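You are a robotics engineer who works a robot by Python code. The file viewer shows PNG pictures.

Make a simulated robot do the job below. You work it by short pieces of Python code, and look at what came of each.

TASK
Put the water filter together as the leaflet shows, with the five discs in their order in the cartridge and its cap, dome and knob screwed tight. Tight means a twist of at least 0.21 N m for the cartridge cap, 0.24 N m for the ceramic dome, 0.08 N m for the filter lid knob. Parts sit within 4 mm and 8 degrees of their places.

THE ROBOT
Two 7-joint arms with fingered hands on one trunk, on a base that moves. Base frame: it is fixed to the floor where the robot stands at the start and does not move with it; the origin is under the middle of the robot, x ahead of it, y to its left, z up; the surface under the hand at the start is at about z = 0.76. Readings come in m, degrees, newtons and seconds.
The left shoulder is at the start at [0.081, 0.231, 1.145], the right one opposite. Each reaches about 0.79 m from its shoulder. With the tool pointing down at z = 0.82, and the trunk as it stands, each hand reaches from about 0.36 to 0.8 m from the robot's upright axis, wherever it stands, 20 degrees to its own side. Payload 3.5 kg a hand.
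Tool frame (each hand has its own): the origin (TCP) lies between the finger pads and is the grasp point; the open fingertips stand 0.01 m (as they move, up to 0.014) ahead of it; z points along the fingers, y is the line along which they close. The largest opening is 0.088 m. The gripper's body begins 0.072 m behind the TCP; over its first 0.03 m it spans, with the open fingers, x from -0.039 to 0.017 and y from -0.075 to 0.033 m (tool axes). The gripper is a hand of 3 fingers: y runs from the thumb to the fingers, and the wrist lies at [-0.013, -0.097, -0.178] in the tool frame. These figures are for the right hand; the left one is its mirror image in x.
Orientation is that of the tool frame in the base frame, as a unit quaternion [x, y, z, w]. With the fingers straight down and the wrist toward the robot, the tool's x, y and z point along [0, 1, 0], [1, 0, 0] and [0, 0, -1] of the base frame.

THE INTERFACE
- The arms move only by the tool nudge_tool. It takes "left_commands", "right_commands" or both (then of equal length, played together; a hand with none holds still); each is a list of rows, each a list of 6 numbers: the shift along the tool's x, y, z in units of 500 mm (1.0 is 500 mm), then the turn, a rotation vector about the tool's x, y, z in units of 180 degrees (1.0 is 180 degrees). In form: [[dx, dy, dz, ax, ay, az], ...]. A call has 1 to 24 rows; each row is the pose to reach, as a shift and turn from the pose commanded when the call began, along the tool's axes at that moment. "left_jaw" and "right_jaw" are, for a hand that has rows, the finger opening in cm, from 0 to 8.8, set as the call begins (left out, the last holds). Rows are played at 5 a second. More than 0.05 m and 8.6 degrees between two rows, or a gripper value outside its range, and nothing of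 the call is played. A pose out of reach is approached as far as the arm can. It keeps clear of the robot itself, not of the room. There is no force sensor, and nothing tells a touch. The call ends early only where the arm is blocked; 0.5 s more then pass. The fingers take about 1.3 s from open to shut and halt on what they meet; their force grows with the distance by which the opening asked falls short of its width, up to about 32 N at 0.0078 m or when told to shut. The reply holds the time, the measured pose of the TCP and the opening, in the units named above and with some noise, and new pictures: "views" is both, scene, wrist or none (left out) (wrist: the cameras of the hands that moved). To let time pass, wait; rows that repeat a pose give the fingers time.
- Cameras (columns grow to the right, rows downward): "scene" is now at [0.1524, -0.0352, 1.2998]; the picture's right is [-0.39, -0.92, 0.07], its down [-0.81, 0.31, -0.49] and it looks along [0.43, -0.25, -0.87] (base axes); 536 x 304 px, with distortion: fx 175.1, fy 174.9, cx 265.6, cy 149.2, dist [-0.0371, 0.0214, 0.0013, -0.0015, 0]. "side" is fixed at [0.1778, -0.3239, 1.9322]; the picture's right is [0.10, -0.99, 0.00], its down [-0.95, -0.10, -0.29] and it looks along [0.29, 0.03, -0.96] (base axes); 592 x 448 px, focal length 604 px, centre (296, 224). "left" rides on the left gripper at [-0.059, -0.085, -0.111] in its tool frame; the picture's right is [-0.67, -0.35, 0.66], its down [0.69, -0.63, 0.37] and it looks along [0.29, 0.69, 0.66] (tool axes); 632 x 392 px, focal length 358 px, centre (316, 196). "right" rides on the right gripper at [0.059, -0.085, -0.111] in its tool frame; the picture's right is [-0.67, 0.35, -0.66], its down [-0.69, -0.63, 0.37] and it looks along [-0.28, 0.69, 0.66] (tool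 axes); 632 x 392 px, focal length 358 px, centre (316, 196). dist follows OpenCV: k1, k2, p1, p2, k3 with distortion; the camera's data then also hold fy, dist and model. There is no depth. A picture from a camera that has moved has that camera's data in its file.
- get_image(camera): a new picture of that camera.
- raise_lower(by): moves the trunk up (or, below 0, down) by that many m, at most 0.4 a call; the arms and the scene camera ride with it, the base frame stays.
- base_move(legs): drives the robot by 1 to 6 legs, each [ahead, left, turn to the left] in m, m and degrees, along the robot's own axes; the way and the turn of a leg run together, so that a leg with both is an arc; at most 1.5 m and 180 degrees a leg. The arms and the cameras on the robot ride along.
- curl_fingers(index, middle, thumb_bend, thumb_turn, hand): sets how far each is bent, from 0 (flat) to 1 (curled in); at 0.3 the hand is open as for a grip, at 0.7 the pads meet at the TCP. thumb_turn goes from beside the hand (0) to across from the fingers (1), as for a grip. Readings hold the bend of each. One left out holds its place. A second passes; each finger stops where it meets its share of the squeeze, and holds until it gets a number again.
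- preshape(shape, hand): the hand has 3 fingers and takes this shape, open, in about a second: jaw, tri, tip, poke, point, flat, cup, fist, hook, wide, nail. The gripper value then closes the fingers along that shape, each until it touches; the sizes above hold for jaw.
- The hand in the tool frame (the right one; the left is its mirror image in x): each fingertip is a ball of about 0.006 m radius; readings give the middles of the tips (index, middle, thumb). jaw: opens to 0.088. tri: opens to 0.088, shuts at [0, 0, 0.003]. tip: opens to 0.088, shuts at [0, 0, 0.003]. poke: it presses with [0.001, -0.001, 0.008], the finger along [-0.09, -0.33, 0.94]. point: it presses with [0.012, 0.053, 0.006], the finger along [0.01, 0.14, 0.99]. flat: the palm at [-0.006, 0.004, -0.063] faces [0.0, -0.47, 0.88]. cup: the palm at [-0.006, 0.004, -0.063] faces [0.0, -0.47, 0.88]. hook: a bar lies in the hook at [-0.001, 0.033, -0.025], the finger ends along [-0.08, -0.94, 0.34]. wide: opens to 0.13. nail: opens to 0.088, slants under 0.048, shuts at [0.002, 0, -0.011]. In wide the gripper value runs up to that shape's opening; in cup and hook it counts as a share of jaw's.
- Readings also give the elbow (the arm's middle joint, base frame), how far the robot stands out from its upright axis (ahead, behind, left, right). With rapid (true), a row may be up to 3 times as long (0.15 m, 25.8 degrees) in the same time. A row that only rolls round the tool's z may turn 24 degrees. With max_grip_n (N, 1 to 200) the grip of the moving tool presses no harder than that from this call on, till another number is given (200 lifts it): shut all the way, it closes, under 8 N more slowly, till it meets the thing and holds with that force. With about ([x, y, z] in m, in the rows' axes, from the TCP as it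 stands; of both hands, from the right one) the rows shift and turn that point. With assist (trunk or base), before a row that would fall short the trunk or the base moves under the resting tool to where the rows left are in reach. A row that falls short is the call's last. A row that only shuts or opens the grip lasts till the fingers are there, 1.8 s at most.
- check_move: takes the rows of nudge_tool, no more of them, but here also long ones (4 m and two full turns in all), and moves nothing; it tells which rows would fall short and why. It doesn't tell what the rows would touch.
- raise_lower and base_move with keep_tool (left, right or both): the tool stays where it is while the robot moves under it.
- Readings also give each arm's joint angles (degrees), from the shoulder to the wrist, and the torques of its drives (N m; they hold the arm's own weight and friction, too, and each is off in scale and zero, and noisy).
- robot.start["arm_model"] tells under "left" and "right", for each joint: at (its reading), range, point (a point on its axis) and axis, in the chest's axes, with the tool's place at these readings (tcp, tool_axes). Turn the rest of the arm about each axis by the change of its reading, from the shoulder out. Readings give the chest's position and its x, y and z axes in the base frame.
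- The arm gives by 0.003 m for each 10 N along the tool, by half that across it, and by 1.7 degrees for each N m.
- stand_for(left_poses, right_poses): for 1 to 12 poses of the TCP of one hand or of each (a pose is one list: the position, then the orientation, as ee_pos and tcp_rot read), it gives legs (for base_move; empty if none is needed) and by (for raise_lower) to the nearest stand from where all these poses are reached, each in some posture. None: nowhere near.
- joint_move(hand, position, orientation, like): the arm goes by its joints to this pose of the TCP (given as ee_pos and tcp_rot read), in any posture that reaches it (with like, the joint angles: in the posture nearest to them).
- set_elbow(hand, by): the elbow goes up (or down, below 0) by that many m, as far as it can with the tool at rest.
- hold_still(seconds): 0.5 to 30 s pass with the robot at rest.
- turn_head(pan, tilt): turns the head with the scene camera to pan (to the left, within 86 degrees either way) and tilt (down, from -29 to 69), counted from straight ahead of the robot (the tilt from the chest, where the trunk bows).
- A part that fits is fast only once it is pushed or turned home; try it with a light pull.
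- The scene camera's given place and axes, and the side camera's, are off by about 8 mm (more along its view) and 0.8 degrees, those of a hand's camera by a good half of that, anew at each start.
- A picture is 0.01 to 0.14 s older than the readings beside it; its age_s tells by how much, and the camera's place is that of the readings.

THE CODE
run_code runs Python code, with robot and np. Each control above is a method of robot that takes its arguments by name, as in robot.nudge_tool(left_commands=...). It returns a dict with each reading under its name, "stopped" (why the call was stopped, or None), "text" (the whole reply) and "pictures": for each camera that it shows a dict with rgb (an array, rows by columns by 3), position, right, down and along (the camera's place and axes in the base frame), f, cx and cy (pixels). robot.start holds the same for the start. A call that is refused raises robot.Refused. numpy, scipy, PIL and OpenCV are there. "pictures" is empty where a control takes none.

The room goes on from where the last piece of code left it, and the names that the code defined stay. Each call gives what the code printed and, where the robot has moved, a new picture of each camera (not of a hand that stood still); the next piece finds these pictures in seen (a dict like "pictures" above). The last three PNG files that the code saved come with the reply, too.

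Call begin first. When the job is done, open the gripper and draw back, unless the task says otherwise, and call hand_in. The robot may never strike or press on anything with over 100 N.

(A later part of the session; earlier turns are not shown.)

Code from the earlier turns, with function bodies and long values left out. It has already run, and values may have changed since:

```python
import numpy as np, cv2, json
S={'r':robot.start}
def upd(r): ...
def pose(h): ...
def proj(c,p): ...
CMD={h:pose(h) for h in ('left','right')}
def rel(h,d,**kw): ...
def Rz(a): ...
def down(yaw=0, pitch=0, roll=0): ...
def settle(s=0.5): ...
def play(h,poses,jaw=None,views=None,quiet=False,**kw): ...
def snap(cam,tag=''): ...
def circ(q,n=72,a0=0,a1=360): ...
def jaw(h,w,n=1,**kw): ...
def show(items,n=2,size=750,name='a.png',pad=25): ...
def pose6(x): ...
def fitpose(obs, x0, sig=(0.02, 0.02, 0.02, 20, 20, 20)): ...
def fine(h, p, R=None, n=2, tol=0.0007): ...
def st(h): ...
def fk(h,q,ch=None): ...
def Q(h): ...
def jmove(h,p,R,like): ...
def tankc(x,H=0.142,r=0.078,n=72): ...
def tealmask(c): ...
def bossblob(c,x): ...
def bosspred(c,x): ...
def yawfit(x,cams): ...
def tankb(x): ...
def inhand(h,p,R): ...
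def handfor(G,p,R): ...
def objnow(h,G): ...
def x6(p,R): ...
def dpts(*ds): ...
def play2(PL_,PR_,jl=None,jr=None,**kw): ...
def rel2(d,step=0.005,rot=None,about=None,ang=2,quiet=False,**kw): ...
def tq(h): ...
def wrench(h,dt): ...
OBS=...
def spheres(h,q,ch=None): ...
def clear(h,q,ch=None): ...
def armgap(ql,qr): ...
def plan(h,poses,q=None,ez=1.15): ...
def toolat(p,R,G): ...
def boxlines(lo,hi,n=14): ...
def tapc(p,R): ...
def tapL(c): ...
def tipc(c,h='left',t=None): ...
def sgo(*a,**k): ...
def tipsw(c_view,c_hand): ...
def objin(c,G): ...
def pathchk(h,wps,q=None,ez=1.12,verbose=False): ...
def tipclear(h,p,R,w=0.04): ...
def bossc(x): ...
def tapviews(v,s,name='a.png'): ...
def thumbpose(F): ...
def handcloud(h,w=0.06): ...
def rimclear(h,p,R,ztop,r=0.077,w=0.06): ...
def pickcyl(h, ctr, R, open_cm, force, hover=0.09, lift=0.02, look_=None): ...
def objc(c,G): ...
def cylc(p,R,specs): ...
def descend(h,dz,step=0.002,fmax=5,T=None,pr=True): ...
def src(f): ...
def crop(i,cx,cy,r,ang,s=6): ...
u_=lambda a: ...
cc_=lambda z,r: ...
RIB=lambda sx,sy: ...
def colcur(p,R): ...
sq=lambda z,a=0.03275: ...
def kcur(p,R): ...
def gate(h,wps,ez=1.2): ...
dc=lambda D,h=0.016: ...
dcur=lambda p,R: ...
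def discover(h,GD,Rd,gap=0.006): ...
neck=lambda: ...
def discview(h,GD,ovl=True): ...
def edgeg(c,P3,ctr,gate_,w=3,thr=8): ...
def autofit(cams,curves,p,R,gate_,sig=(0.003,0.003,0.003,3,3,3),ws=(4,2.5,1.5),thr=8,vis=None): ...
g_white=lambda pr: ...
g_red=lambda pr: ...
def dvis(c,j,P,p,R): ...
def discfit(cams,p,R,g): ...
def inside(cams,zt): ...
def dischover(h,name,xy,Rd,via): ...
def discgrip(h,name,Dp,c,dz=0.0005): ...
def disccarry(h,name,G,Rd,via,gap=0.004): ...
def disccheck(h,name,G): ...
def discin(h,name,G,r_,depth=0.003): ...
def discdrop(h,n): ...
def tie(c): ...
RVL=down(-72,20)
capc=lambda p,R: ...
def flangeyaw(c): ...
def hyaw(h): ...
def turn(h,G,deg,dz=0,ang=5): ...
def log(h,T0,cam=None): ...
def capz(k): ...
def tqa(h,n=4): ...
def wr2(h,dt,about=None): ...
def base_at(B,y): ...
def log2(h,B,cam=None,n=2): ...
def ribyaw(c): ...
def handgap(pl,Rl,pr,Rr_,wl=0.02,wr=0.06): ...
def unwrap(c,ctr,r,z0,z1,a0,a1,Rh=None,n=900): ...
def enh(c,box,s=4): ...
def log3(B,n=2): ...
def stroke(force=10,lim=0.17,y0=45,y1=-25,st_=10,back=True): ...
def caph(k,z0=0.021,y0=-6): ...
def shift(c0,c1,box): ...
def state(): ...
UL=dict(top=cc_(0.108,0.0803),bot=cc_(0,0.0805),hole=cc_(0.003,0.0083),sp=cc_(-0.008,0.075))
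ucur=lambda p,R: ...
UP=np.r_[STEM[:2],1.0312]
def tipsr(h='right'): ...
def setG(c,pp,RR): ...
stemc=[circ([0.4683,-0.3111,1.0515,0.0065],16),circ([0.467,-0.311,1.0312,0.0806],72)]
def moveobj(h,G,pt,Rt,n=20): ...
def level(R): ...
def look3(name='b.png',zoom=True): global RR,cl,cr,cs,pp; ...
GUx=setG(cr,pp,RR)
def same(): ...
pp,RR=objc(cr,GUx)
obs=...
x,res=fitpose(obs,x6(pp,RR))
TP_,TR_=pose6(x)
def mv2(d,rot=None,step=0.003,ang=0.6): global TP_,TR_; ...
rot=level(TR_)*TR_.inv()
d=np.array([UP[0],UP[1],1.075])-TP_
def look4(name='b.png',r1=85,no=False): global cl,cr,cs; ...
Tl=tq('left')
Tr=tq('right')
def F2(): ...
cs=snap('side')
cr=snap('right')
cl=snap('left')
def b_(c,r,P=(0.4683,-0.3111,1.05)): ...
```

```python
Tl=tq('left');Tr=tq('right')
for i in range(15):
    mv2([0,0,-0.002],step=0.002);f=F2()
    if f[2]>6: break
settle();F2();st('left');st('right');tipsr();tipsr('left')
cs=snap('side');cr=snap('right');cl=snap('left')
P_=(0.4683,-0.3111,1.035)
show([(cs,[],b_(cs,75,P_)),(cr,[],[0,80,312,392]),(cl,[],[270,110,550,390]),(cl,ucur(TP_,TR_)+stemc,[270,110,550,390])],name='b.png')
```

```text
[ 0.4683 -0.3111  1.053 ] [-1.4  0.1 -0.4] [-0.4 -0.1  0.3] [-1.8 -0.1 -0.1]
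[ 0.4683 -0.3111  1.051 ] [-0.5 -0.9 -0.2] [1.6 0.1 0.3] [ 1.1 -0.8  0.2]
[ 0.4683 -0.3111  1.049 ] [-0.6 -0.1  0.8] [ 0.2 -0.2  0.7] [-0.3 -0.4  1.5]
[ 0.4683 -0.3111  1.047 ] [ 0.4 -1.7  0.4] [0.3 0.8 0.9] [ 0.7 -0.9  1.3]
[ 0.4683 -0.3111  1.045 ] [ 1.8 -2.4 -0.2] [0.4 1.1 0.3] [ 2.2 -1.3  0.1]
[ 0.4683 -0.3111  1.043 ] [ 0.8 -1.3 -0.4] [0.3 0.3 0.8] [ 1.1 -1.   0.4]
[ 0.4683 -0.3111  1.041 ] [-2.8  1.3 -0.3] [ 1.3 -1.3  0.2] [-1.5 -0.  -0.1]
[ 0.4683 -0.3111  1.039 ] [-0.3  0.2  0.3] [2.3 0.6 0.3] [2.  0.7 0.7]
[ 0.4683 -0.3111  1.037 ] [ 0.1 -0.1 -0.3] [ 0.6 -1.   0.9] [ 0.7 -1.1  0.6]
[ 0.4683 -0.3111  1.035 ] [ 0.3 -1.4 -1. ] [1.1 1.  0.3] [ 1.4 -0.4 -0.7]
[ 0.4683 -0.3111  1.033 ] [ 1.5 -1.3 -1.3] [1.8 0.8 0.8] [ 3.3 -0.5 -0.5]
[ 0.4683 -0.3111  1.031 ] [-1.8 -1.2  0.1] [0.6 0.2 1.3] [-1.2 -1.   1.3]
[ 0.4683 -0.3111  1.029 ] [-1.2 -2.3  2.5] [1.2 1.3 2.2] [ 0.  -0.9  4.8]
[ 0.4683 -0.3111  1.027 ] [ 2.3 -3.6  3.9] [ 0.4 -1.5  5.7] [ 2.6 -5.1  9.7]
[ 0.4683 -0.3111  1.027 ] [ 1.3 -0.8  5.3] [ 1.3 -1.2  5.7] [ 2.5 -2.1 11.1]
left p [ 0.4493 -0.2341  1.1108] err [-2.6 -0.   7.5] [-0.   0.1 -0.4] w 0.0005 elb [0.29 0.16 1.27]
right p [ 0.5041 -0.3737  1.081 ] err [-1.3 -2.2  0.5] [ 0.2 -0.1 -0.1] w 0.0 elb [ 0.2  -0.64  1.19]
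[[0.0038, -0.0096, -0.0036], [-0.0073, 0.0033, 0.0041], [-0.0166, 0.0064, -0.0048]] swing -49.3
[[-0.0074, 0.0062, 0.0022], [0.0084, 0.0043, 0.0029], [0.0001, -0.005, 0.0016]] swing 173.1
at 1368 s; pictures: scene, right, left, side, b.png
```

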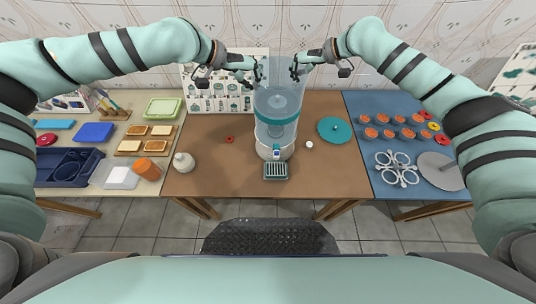

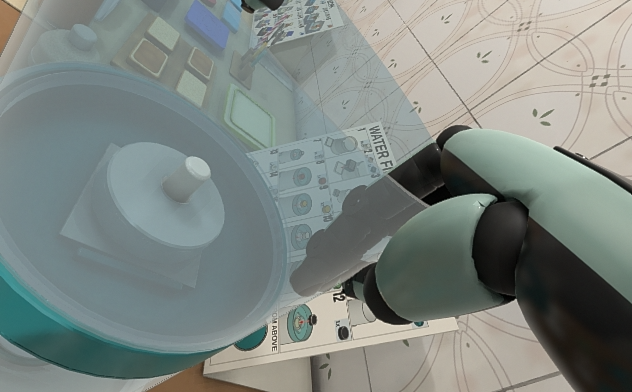

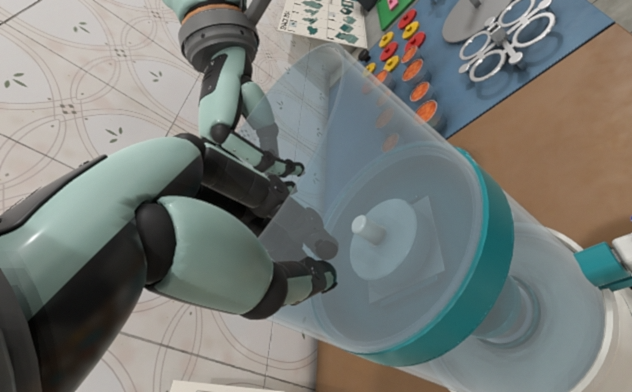

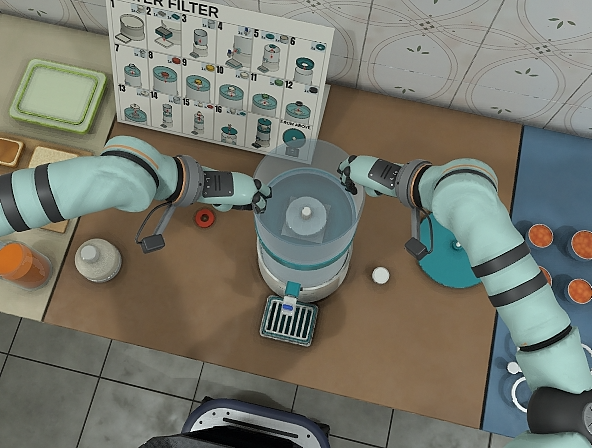

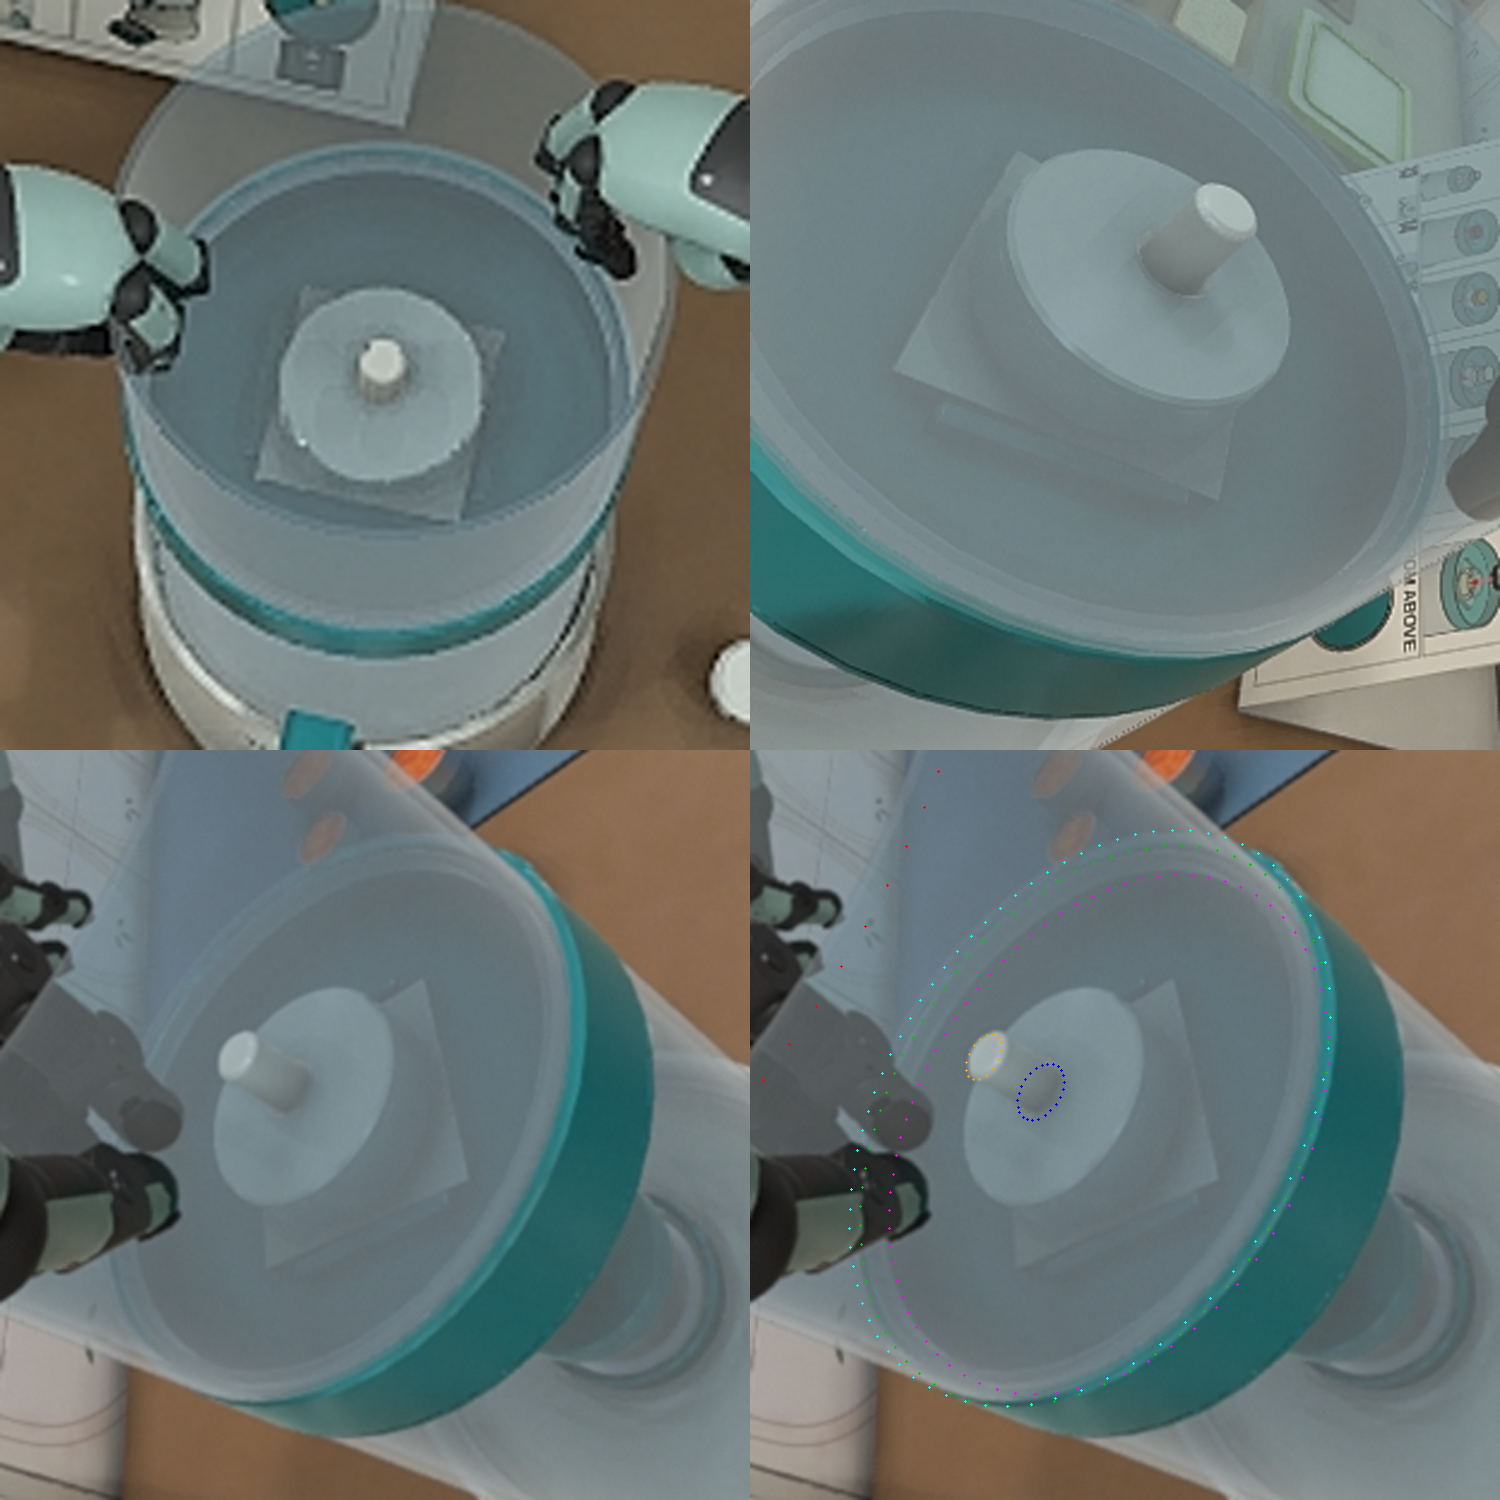

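```python
mv2([0,0,0.002],step=0.002);F2()
p,R=pose('right');ctr=np.array([0.4683,-0.3111])
for w in (0.02,0.03,0.04):
    T=p+R.apply([[0.007,w/2+0.006,0.003],[-0.007,w/2+0.006,0.003],[0,-w/2-0.006,0.003]]);print(w,np.linalg.norm(T[:,:2]-ctr,axis=1))
T=p+R.apply(S['r']['right_fingertips']);print(np.linalg.norm(T[:,:2]-ctr,axis=1))
print(hyaw(R) if callable(hyaw) else None)
```

```text
[ 0.4683 -0.3111  1.029 ] [ 1.1 -2.4  1.4] [ 2.5 -0.8  2.2] [ 3.6 -3.1  3.6]
0.02 [0.0583 0.0713 0.081 ]
0.03 [0.0565 0.0699 0.0843]
0.04 [0.0551 0.0688 0.0877]
[0.0753 0.0763 0.0844]
Traceback (most recent call last):
  File "code214", line 6, in <module>
    print(hyaw(R) if callable(hyaw) else None)
          ~~~~^^^
  File "code164", line 4, in hyaw
    y=CMD[h][1].apply([0,1,0]);return np.degrees(np.arctan2(y[1],y[0]))
      ~~~^^^
KeyError: Rotation.from_matrix(array([[-0.891 ,  0.4353,  0.1287],
                            [ 0.4539,  0.8558,  0.248 ],
                            [-0.0022,  0.2794, -0.9602]]))
at 1368 s; pictures: scene, side
```

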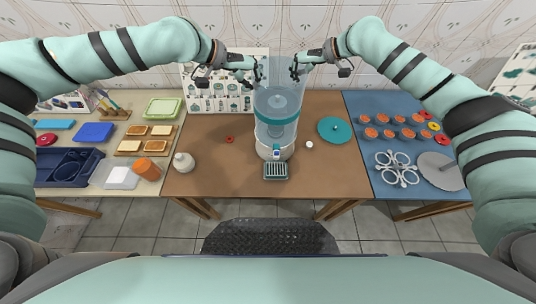

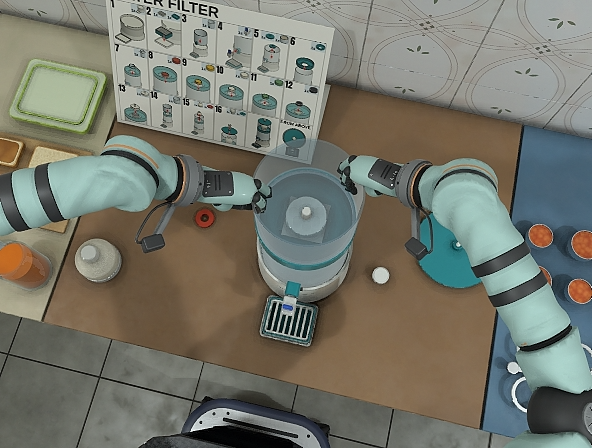

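```python
Tl=tq('left');Tr=tq('right')
out=u_(-60)
p,R=CMD['right']
play('right',[(p+out*0.0005*i,R) for i in range(1,7)],jaw=4.5);settle();F2();tipsr();tipsr('left')
cs=snap('side');cr=snap('right');cl=snap('left')
show([(cs,[],[310,120,410,220]),(cr,[],[200,80,512,392]),(cl,[],[150,30,400,280])],name='b.png')
```

```text
[ 0.4683 -0.3111  1.029 ] [-0.7 -0.3  1.2] [-3.2  3.3 -0.3] [-3.9  3.   1. ]
[[0.0069, 0.0275, 0.0032], [-0.0067, 0.0284, 0.0037], [0.0006, -0.0284, 0.0021]] swing -3.8
[[-0.0079, 0.0059, 0.003], [0.0084, 0.0043, 0.0029], [0.0002, -0.0043, 0.0019]] swing 174.4
at 1372 s; pictures: scene, right, side, b.png
```

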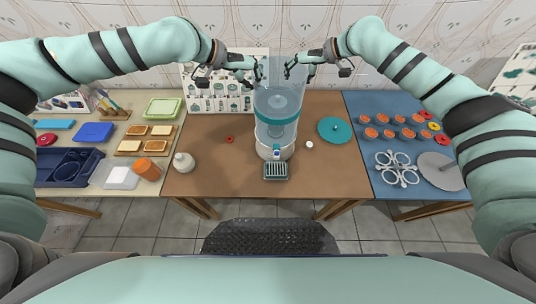

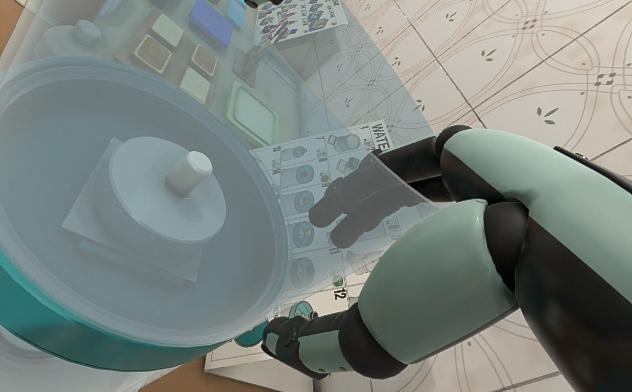

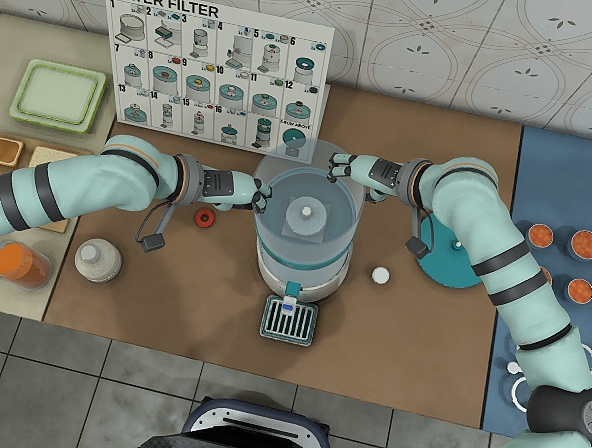

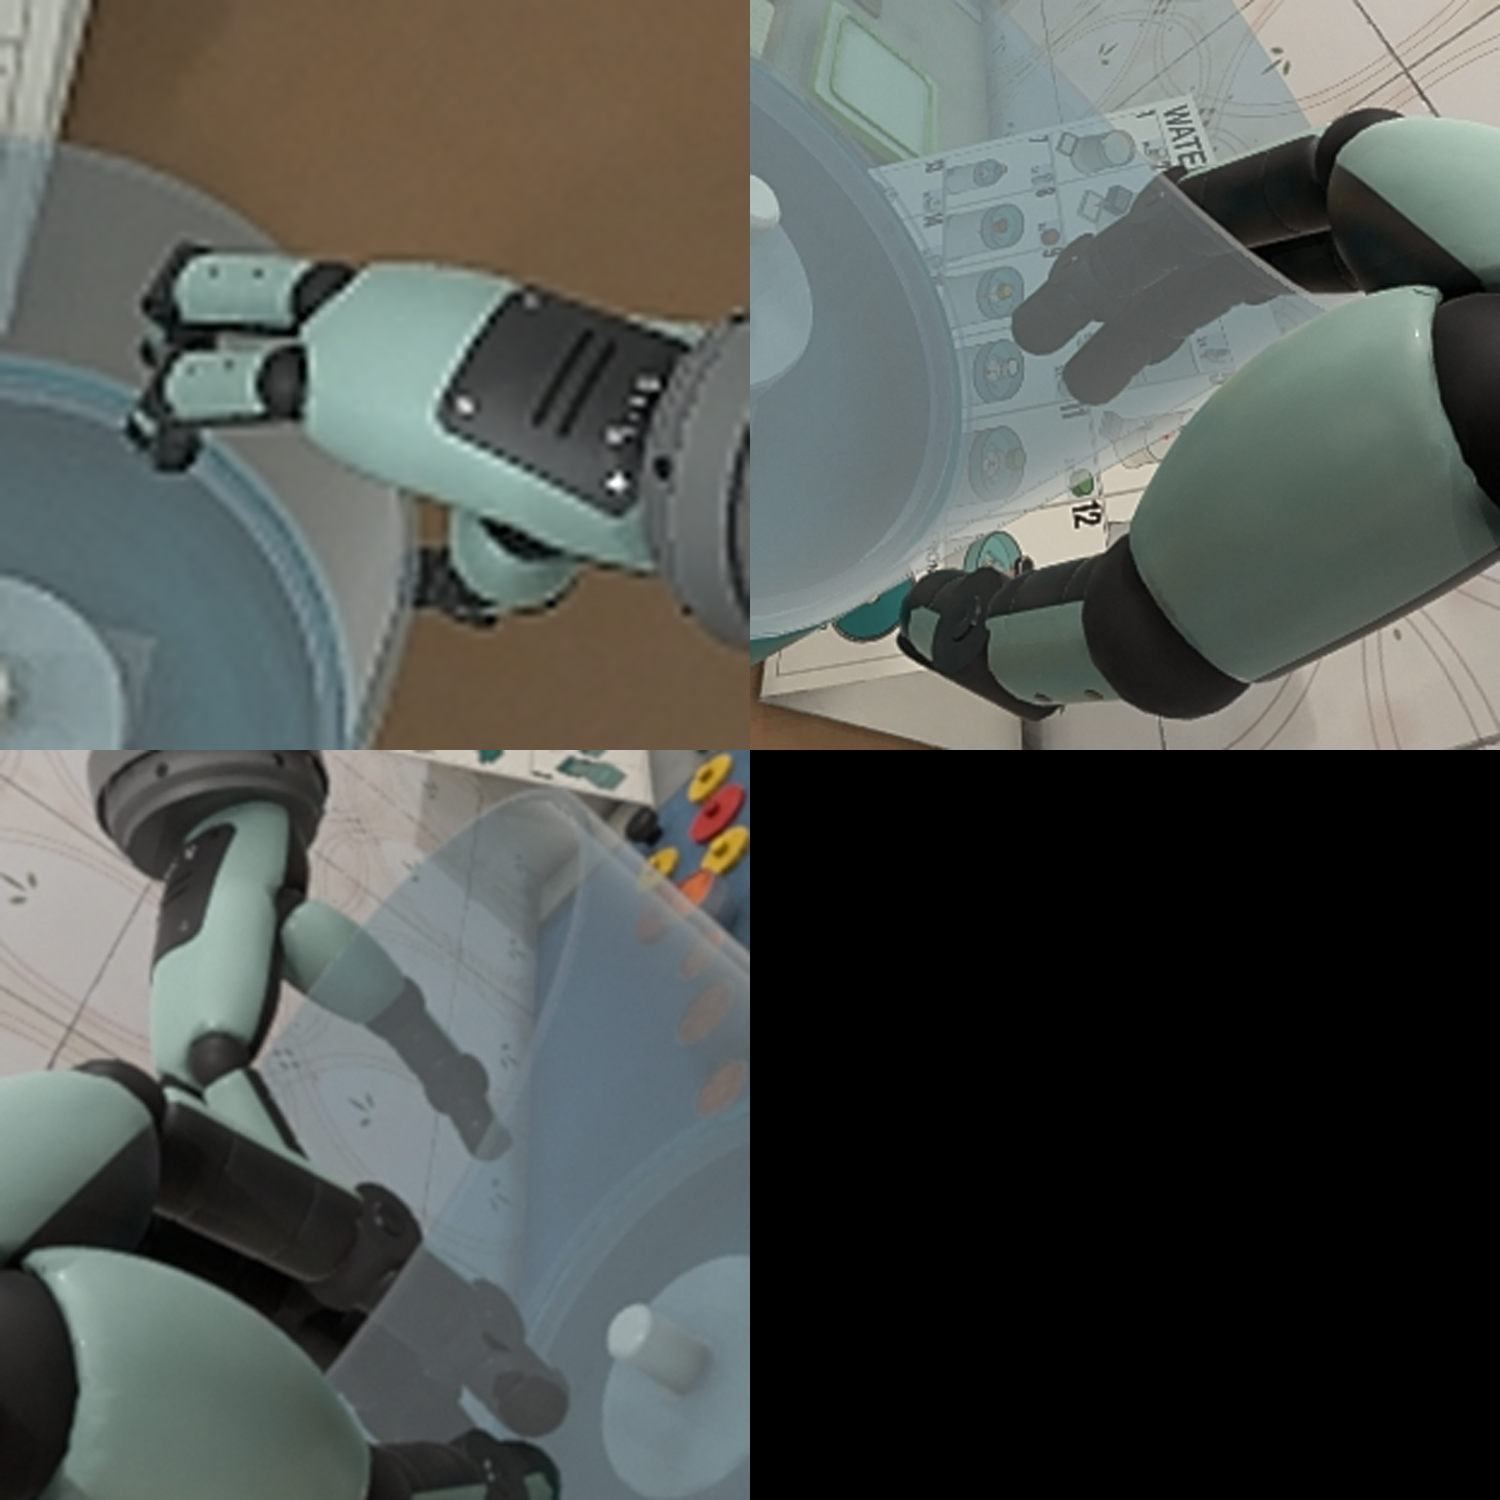

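```python
rel('right',-out*0.0015+[0,0,0.006],step=0.002,quiet=True);F2()
rel('right',[0,0,0.03],step=0.005,quiet=True);F2()
rel('right',[0,0,0.055],step=0.012);F2()
rel('left',[0,0,0.001],quiet=True)
jaw('left',3.0);settle();F2()
rel('left',[0,0,0.065],step=0.012)
OBS['filter'][3]=1.14
gate('right',[(np.array([0.43,-0.47,1.19]),down(60,20))],ez=1.24);sgo('right',(0.43,-0.47,1.19),down(60,20))
gate('left',[(np.array([0.47,-0.14,1.19]),RVL)],ez=1.24);sgo('left',(0.47,-0.14,1.19),RVL)
settle();TP_=np.array([0.4683,-0.3111,1.0312]);TR_=Rz(0)
cs=snap('side');cr=snap('right');cl=snap('left')
show([(cs,ucur(TP_,TR_)+stemc,b_(cs,85,P_)),(cr,ucur(TP_,TR_)+stemc),(cl,ucur(TP_,TR_)+stemc),(cs,[],b_(cs,85,P_))],name='b.png')
```

```text
[ 0.4683 -0.3111  1.029 ] [ 0.2 -0.3  1.3] [-2.5  2.2 -1.4] [-2.3  1.9 -0. ]
[ 0.4683 -0.3111  1.029 ] [-0.6 -0.4  0.7] [-3.8  1.5 -0.5] [-4.4  1.1  0.2]
right p [ 0.5054 -0.3736  1.171 ] err [-0.8 -0.8 -2.5] [-0.1  0.1 -0.1] w 0.0446 elb [ 0.21 -0.64  1.24]
[ 0.4683 -0.3111  1.029 ] [-0.9  1.   1.8] [-3.5  2.2 -1.3] [-4.4  3.2  0.4]
[ 0.4683 -0.3111  1.029 ] [-0.1  0.5 -1.1] [-5.2  1.8 -1.4] [-5.3  2.3 -2.5]
left p [ 0.4517 -0.2349  1.174 ] err [-0.2 -0.8  2.7] [ 0.1  0.3 -0.3] w 0.0292 elb [0.29 0.15 1.3 ]
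right gate err 0.0 j4 85 97 end [ 60.  71. -37.  97. 136. -68. -16.]
right p [ 0.4266 -0.4704  1.1882] err [-3.4 -0.4 -1.8] [-0.1 -0.1  0.1] w 0.0444 elb [ 0.11 -0.73  1.24]
left gate err 0.0 j4 101 102 end [ 65.  66. -41. 101. 125. -62.  -5.]
left p [ 0.4679 -0.1406  1.1941] err [-2.1 -0.6  4.1] [0.1 0.  0.1] w 0.0292 elb [0.24 0.22 1.29]
at 1386 s; pictures: scene, right, left, side, b.png
```

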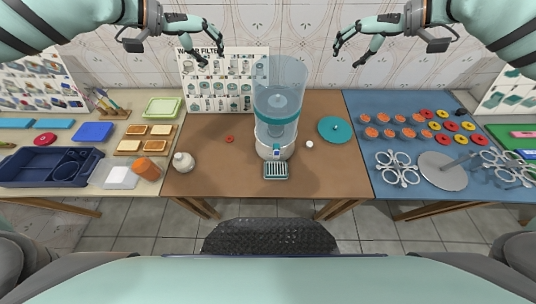

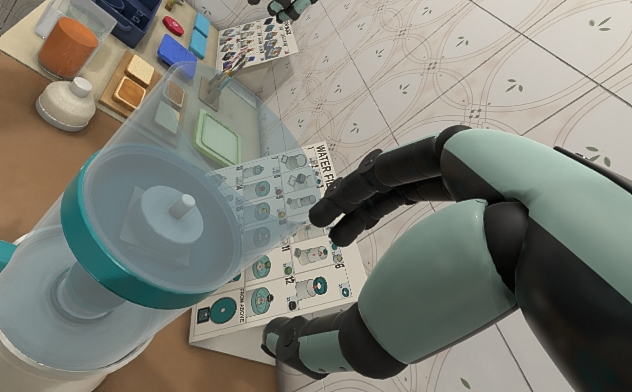

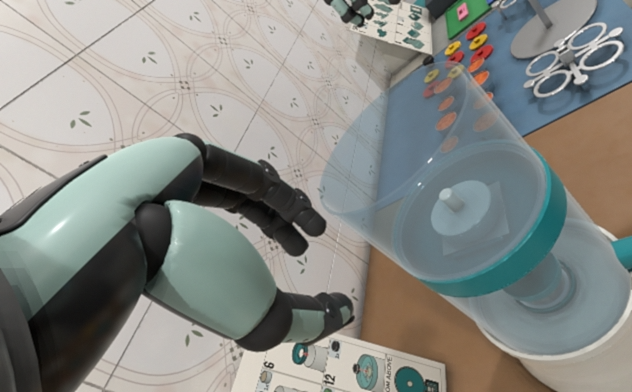

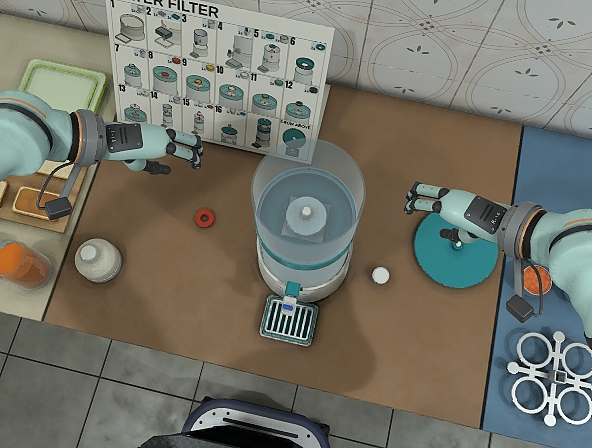

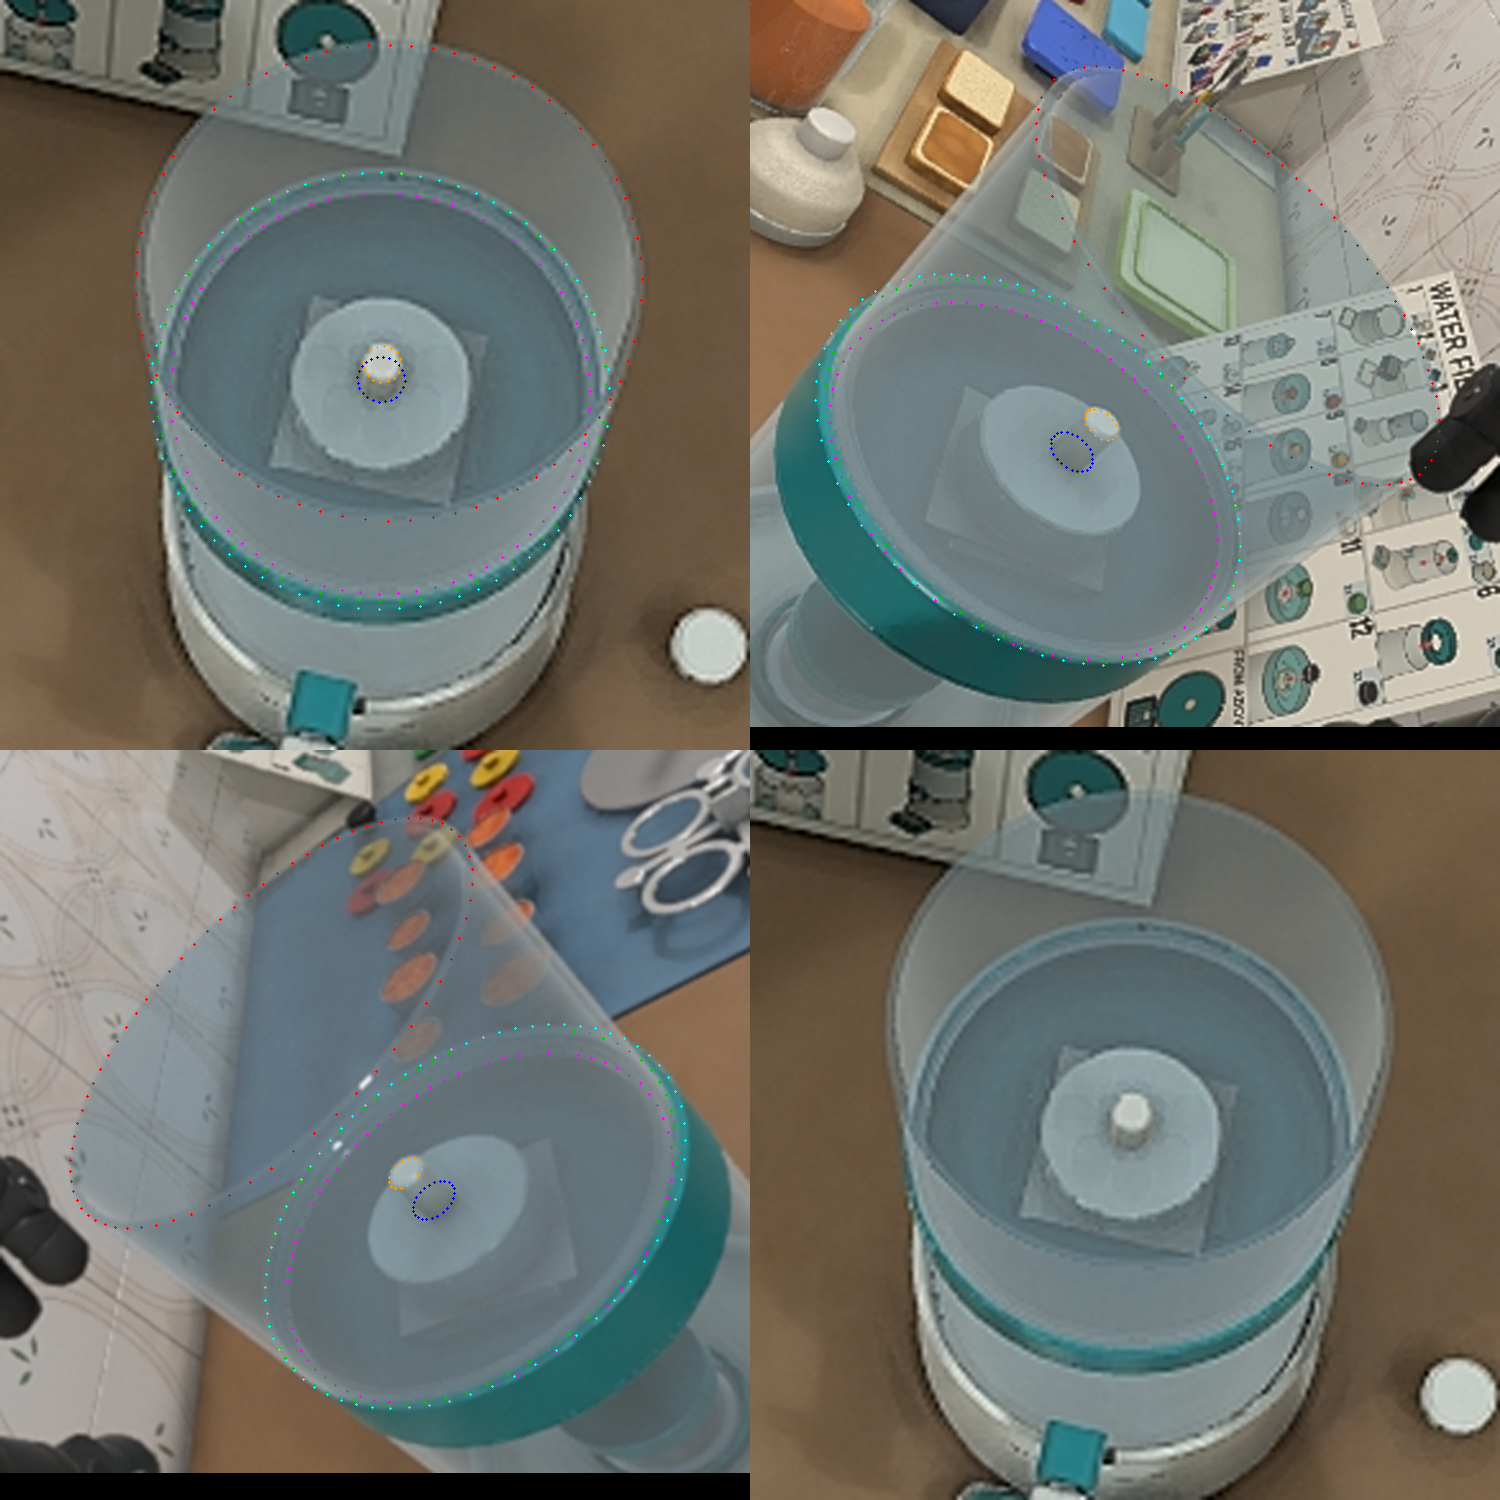

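```python
cs_ut=cs
for z in (1.05,1.043):
  for pt in (5,0,-5,-10,-15):
    print(z,pt,[round(rimclear('left',np.array([0.4683,-0.3111,z]),down(-55,pt,ro),1.139,r=0.078,w=0.045)*1000,1) for ro in (4,0,-4,-8)])
RW=down(-45,0)
w1=(np.array([0.50,-0.10,1.05]),down(-55,8));w2=(np.array([0.5272,-0.1066,0.83]),RW);w3=(np.array([0.5272,-0.1066,0.769]),RW)
pathchk('left',[w1,w2,w3],ez=1.15);gate('left',[w1,w2,w3],ez=1.15)
```

```text
1.05 5 [np.float64(-0.9), np.float64(-1.8), np.float64(-1.3), np.float64(-1.9)]
1.05 0 [np.float64(8.8), np.float64(7.2), np.float64(4.5), np.float64(0.8)]
1.05 -5 [np.float64(18.8), np.float64(17.0), np.float64(13.8), np.float64(9.4)]
1.05 -10 [np.float64(23.8), np.float64(23.3), np.float64(22.5), np.float64(17.5)]
1.05 -15 [np.float64(21.7), np.float64(21.2), np.float64(20.7), np.float64(20.0)]
1.043 5 [np.float64(-0.9), np.float64(-1.8), np.float64(-1.3), np.float64(-1.9)]
1.043 0 [np.float64(7.0), np.float64(5.4), np.float64(2.7), np.float64(-0.8)]
1.043 -5 [np.float64(15.7), np.float64(14.0), np.float64(10.5), np.float64(6.0)]
1.043 -10 [np.float64(21.3), np.float64(22.1), np.float64(19.1), np.float64(13.6)]
1.043 -15 [np.float64(21.7), np.float64(21.2), np.float64(20.7), np.float64(20.0)]
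left max err 0.0 j4 58 101 min clear (0.021, 'table', 16) end [ 63.  37. -97.  58. 100. -15.  -5.]
left gate err 0.0 j4 58 101 end [ 63.  37. -97.  58. 100. -15.  -5.]
at 1386 s; pictures: none, as the robot has not moved
```

```python
sgo('left',*w1,jaw=5.6);sgo('left',*w2)
c=fine('left',w2[0]);cs=snap('side')
W_=np.array([0.5272,-0.1066,0.765])
wc=lambda W_:[circ([*W_,0.0188],48),circ([W_[0],W_[1],W_[2]-0.005,0.0188],48),circ([*W_,0.0083],24)]
show([(c,wc(W_),b_(c,60,W_)),(c,[],b_(c,60,W_)),(cs,wc(W_),b_(cs,50,W_))],name='b.png')
```

```text
left p [ 0.4973 -0.099   1.0549] err [-2.7  1.   4.9] [0.2 0.  0. ] w 0.0567 elb [0.25 0.21 1.27]
left p [ 0.5246 -0.1047  0.8339] err [-2.6  1.9  3.9] [ 0.3 -0.  -0.1] w 0.0567 elb [0.28 0.14 1.15]
fine left [ 0.5274 -0.1078  0.8299] [ 0.2 -1.2 -0.1]
at 1394 s; pictures: scene, left, side, b.png
```

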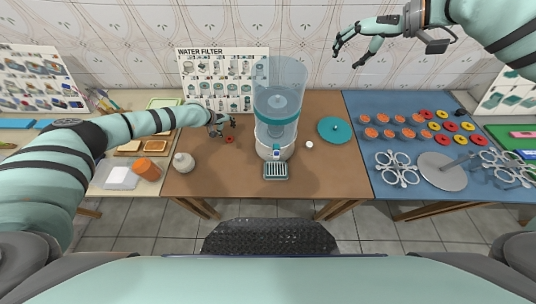

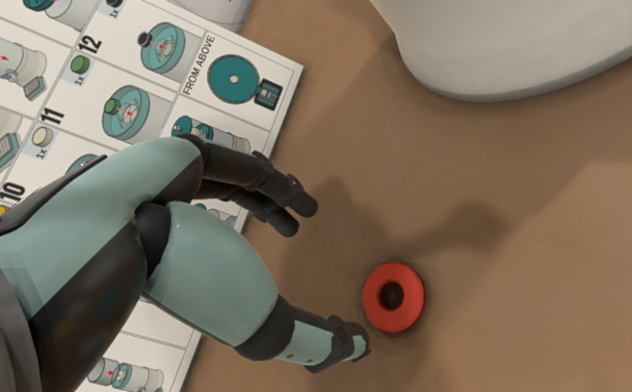

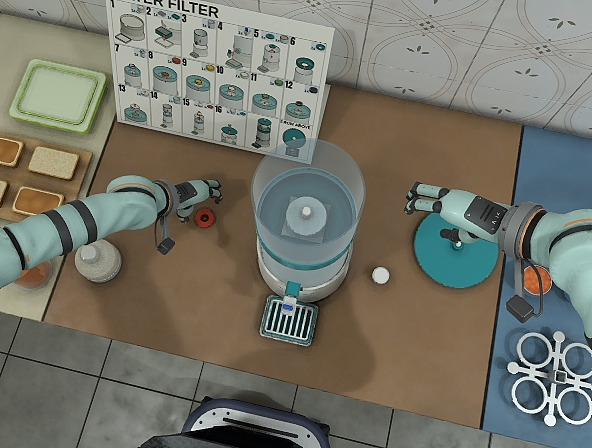

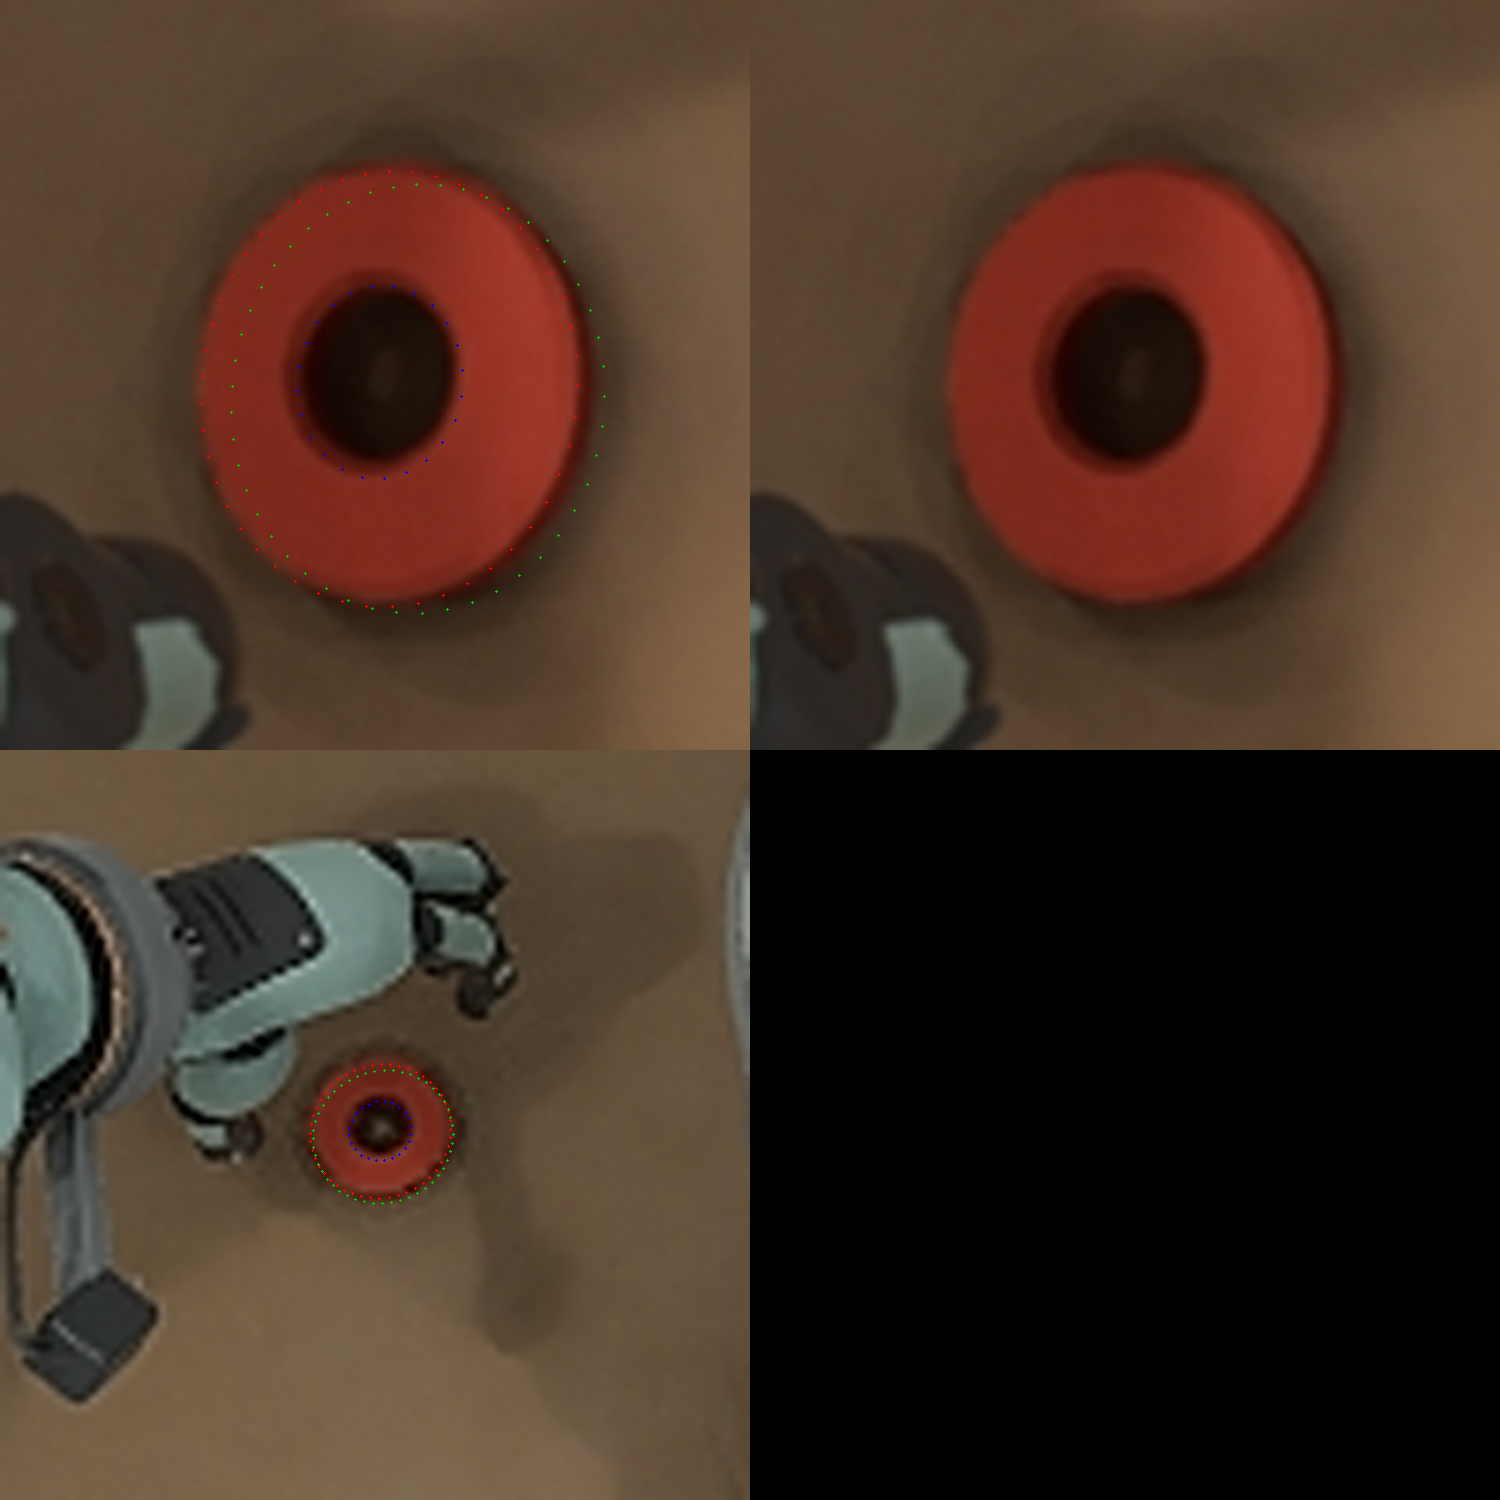

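```python
r=upd(robot.preshape(shape='nail',hand='left'));print(r['left_fingertips'],r['left_grip_width'])
ims=[]
for w in (4.7,3.6):
    jaw('left',w);settle();print(w,S['r']['left_fingertips'],S['r']['left_grip_width'],S['r']['left_bend']);ims.append(snap('left'))
jaw('left',4.7)
cs=snap('side')
show([(ims[0],[],[200,120,460,380]),(ims[1],[],[200,120,460,380]),(cs,[],b_(cs,50,W_))],name='b.png')
```

```text
[[-0.0008, 0.0489, 0.0014], [0.0084, -0.0026, -0.0354], [-0.0002, -0.0496, 0.001]] 0.0806
4.7 [[-0.0008, 0.0295, -0.0101], [0.0086, -0.0037, -0.0392], [-0.0006, -0.0295, -0.0105]] 0.0494 [0.55, 0.93, 0.38, 1.0]
3.6 [[-0.0008, 0.0244, -0.0107], [0.0086, -0.0037, -0.0392], [-0.0006, -0.0249, -0.0116]] 0.0365 [0.62, 0.93, 0.42, 1.0]
at 1399 s; pictures: scene, left, side, b.png
```

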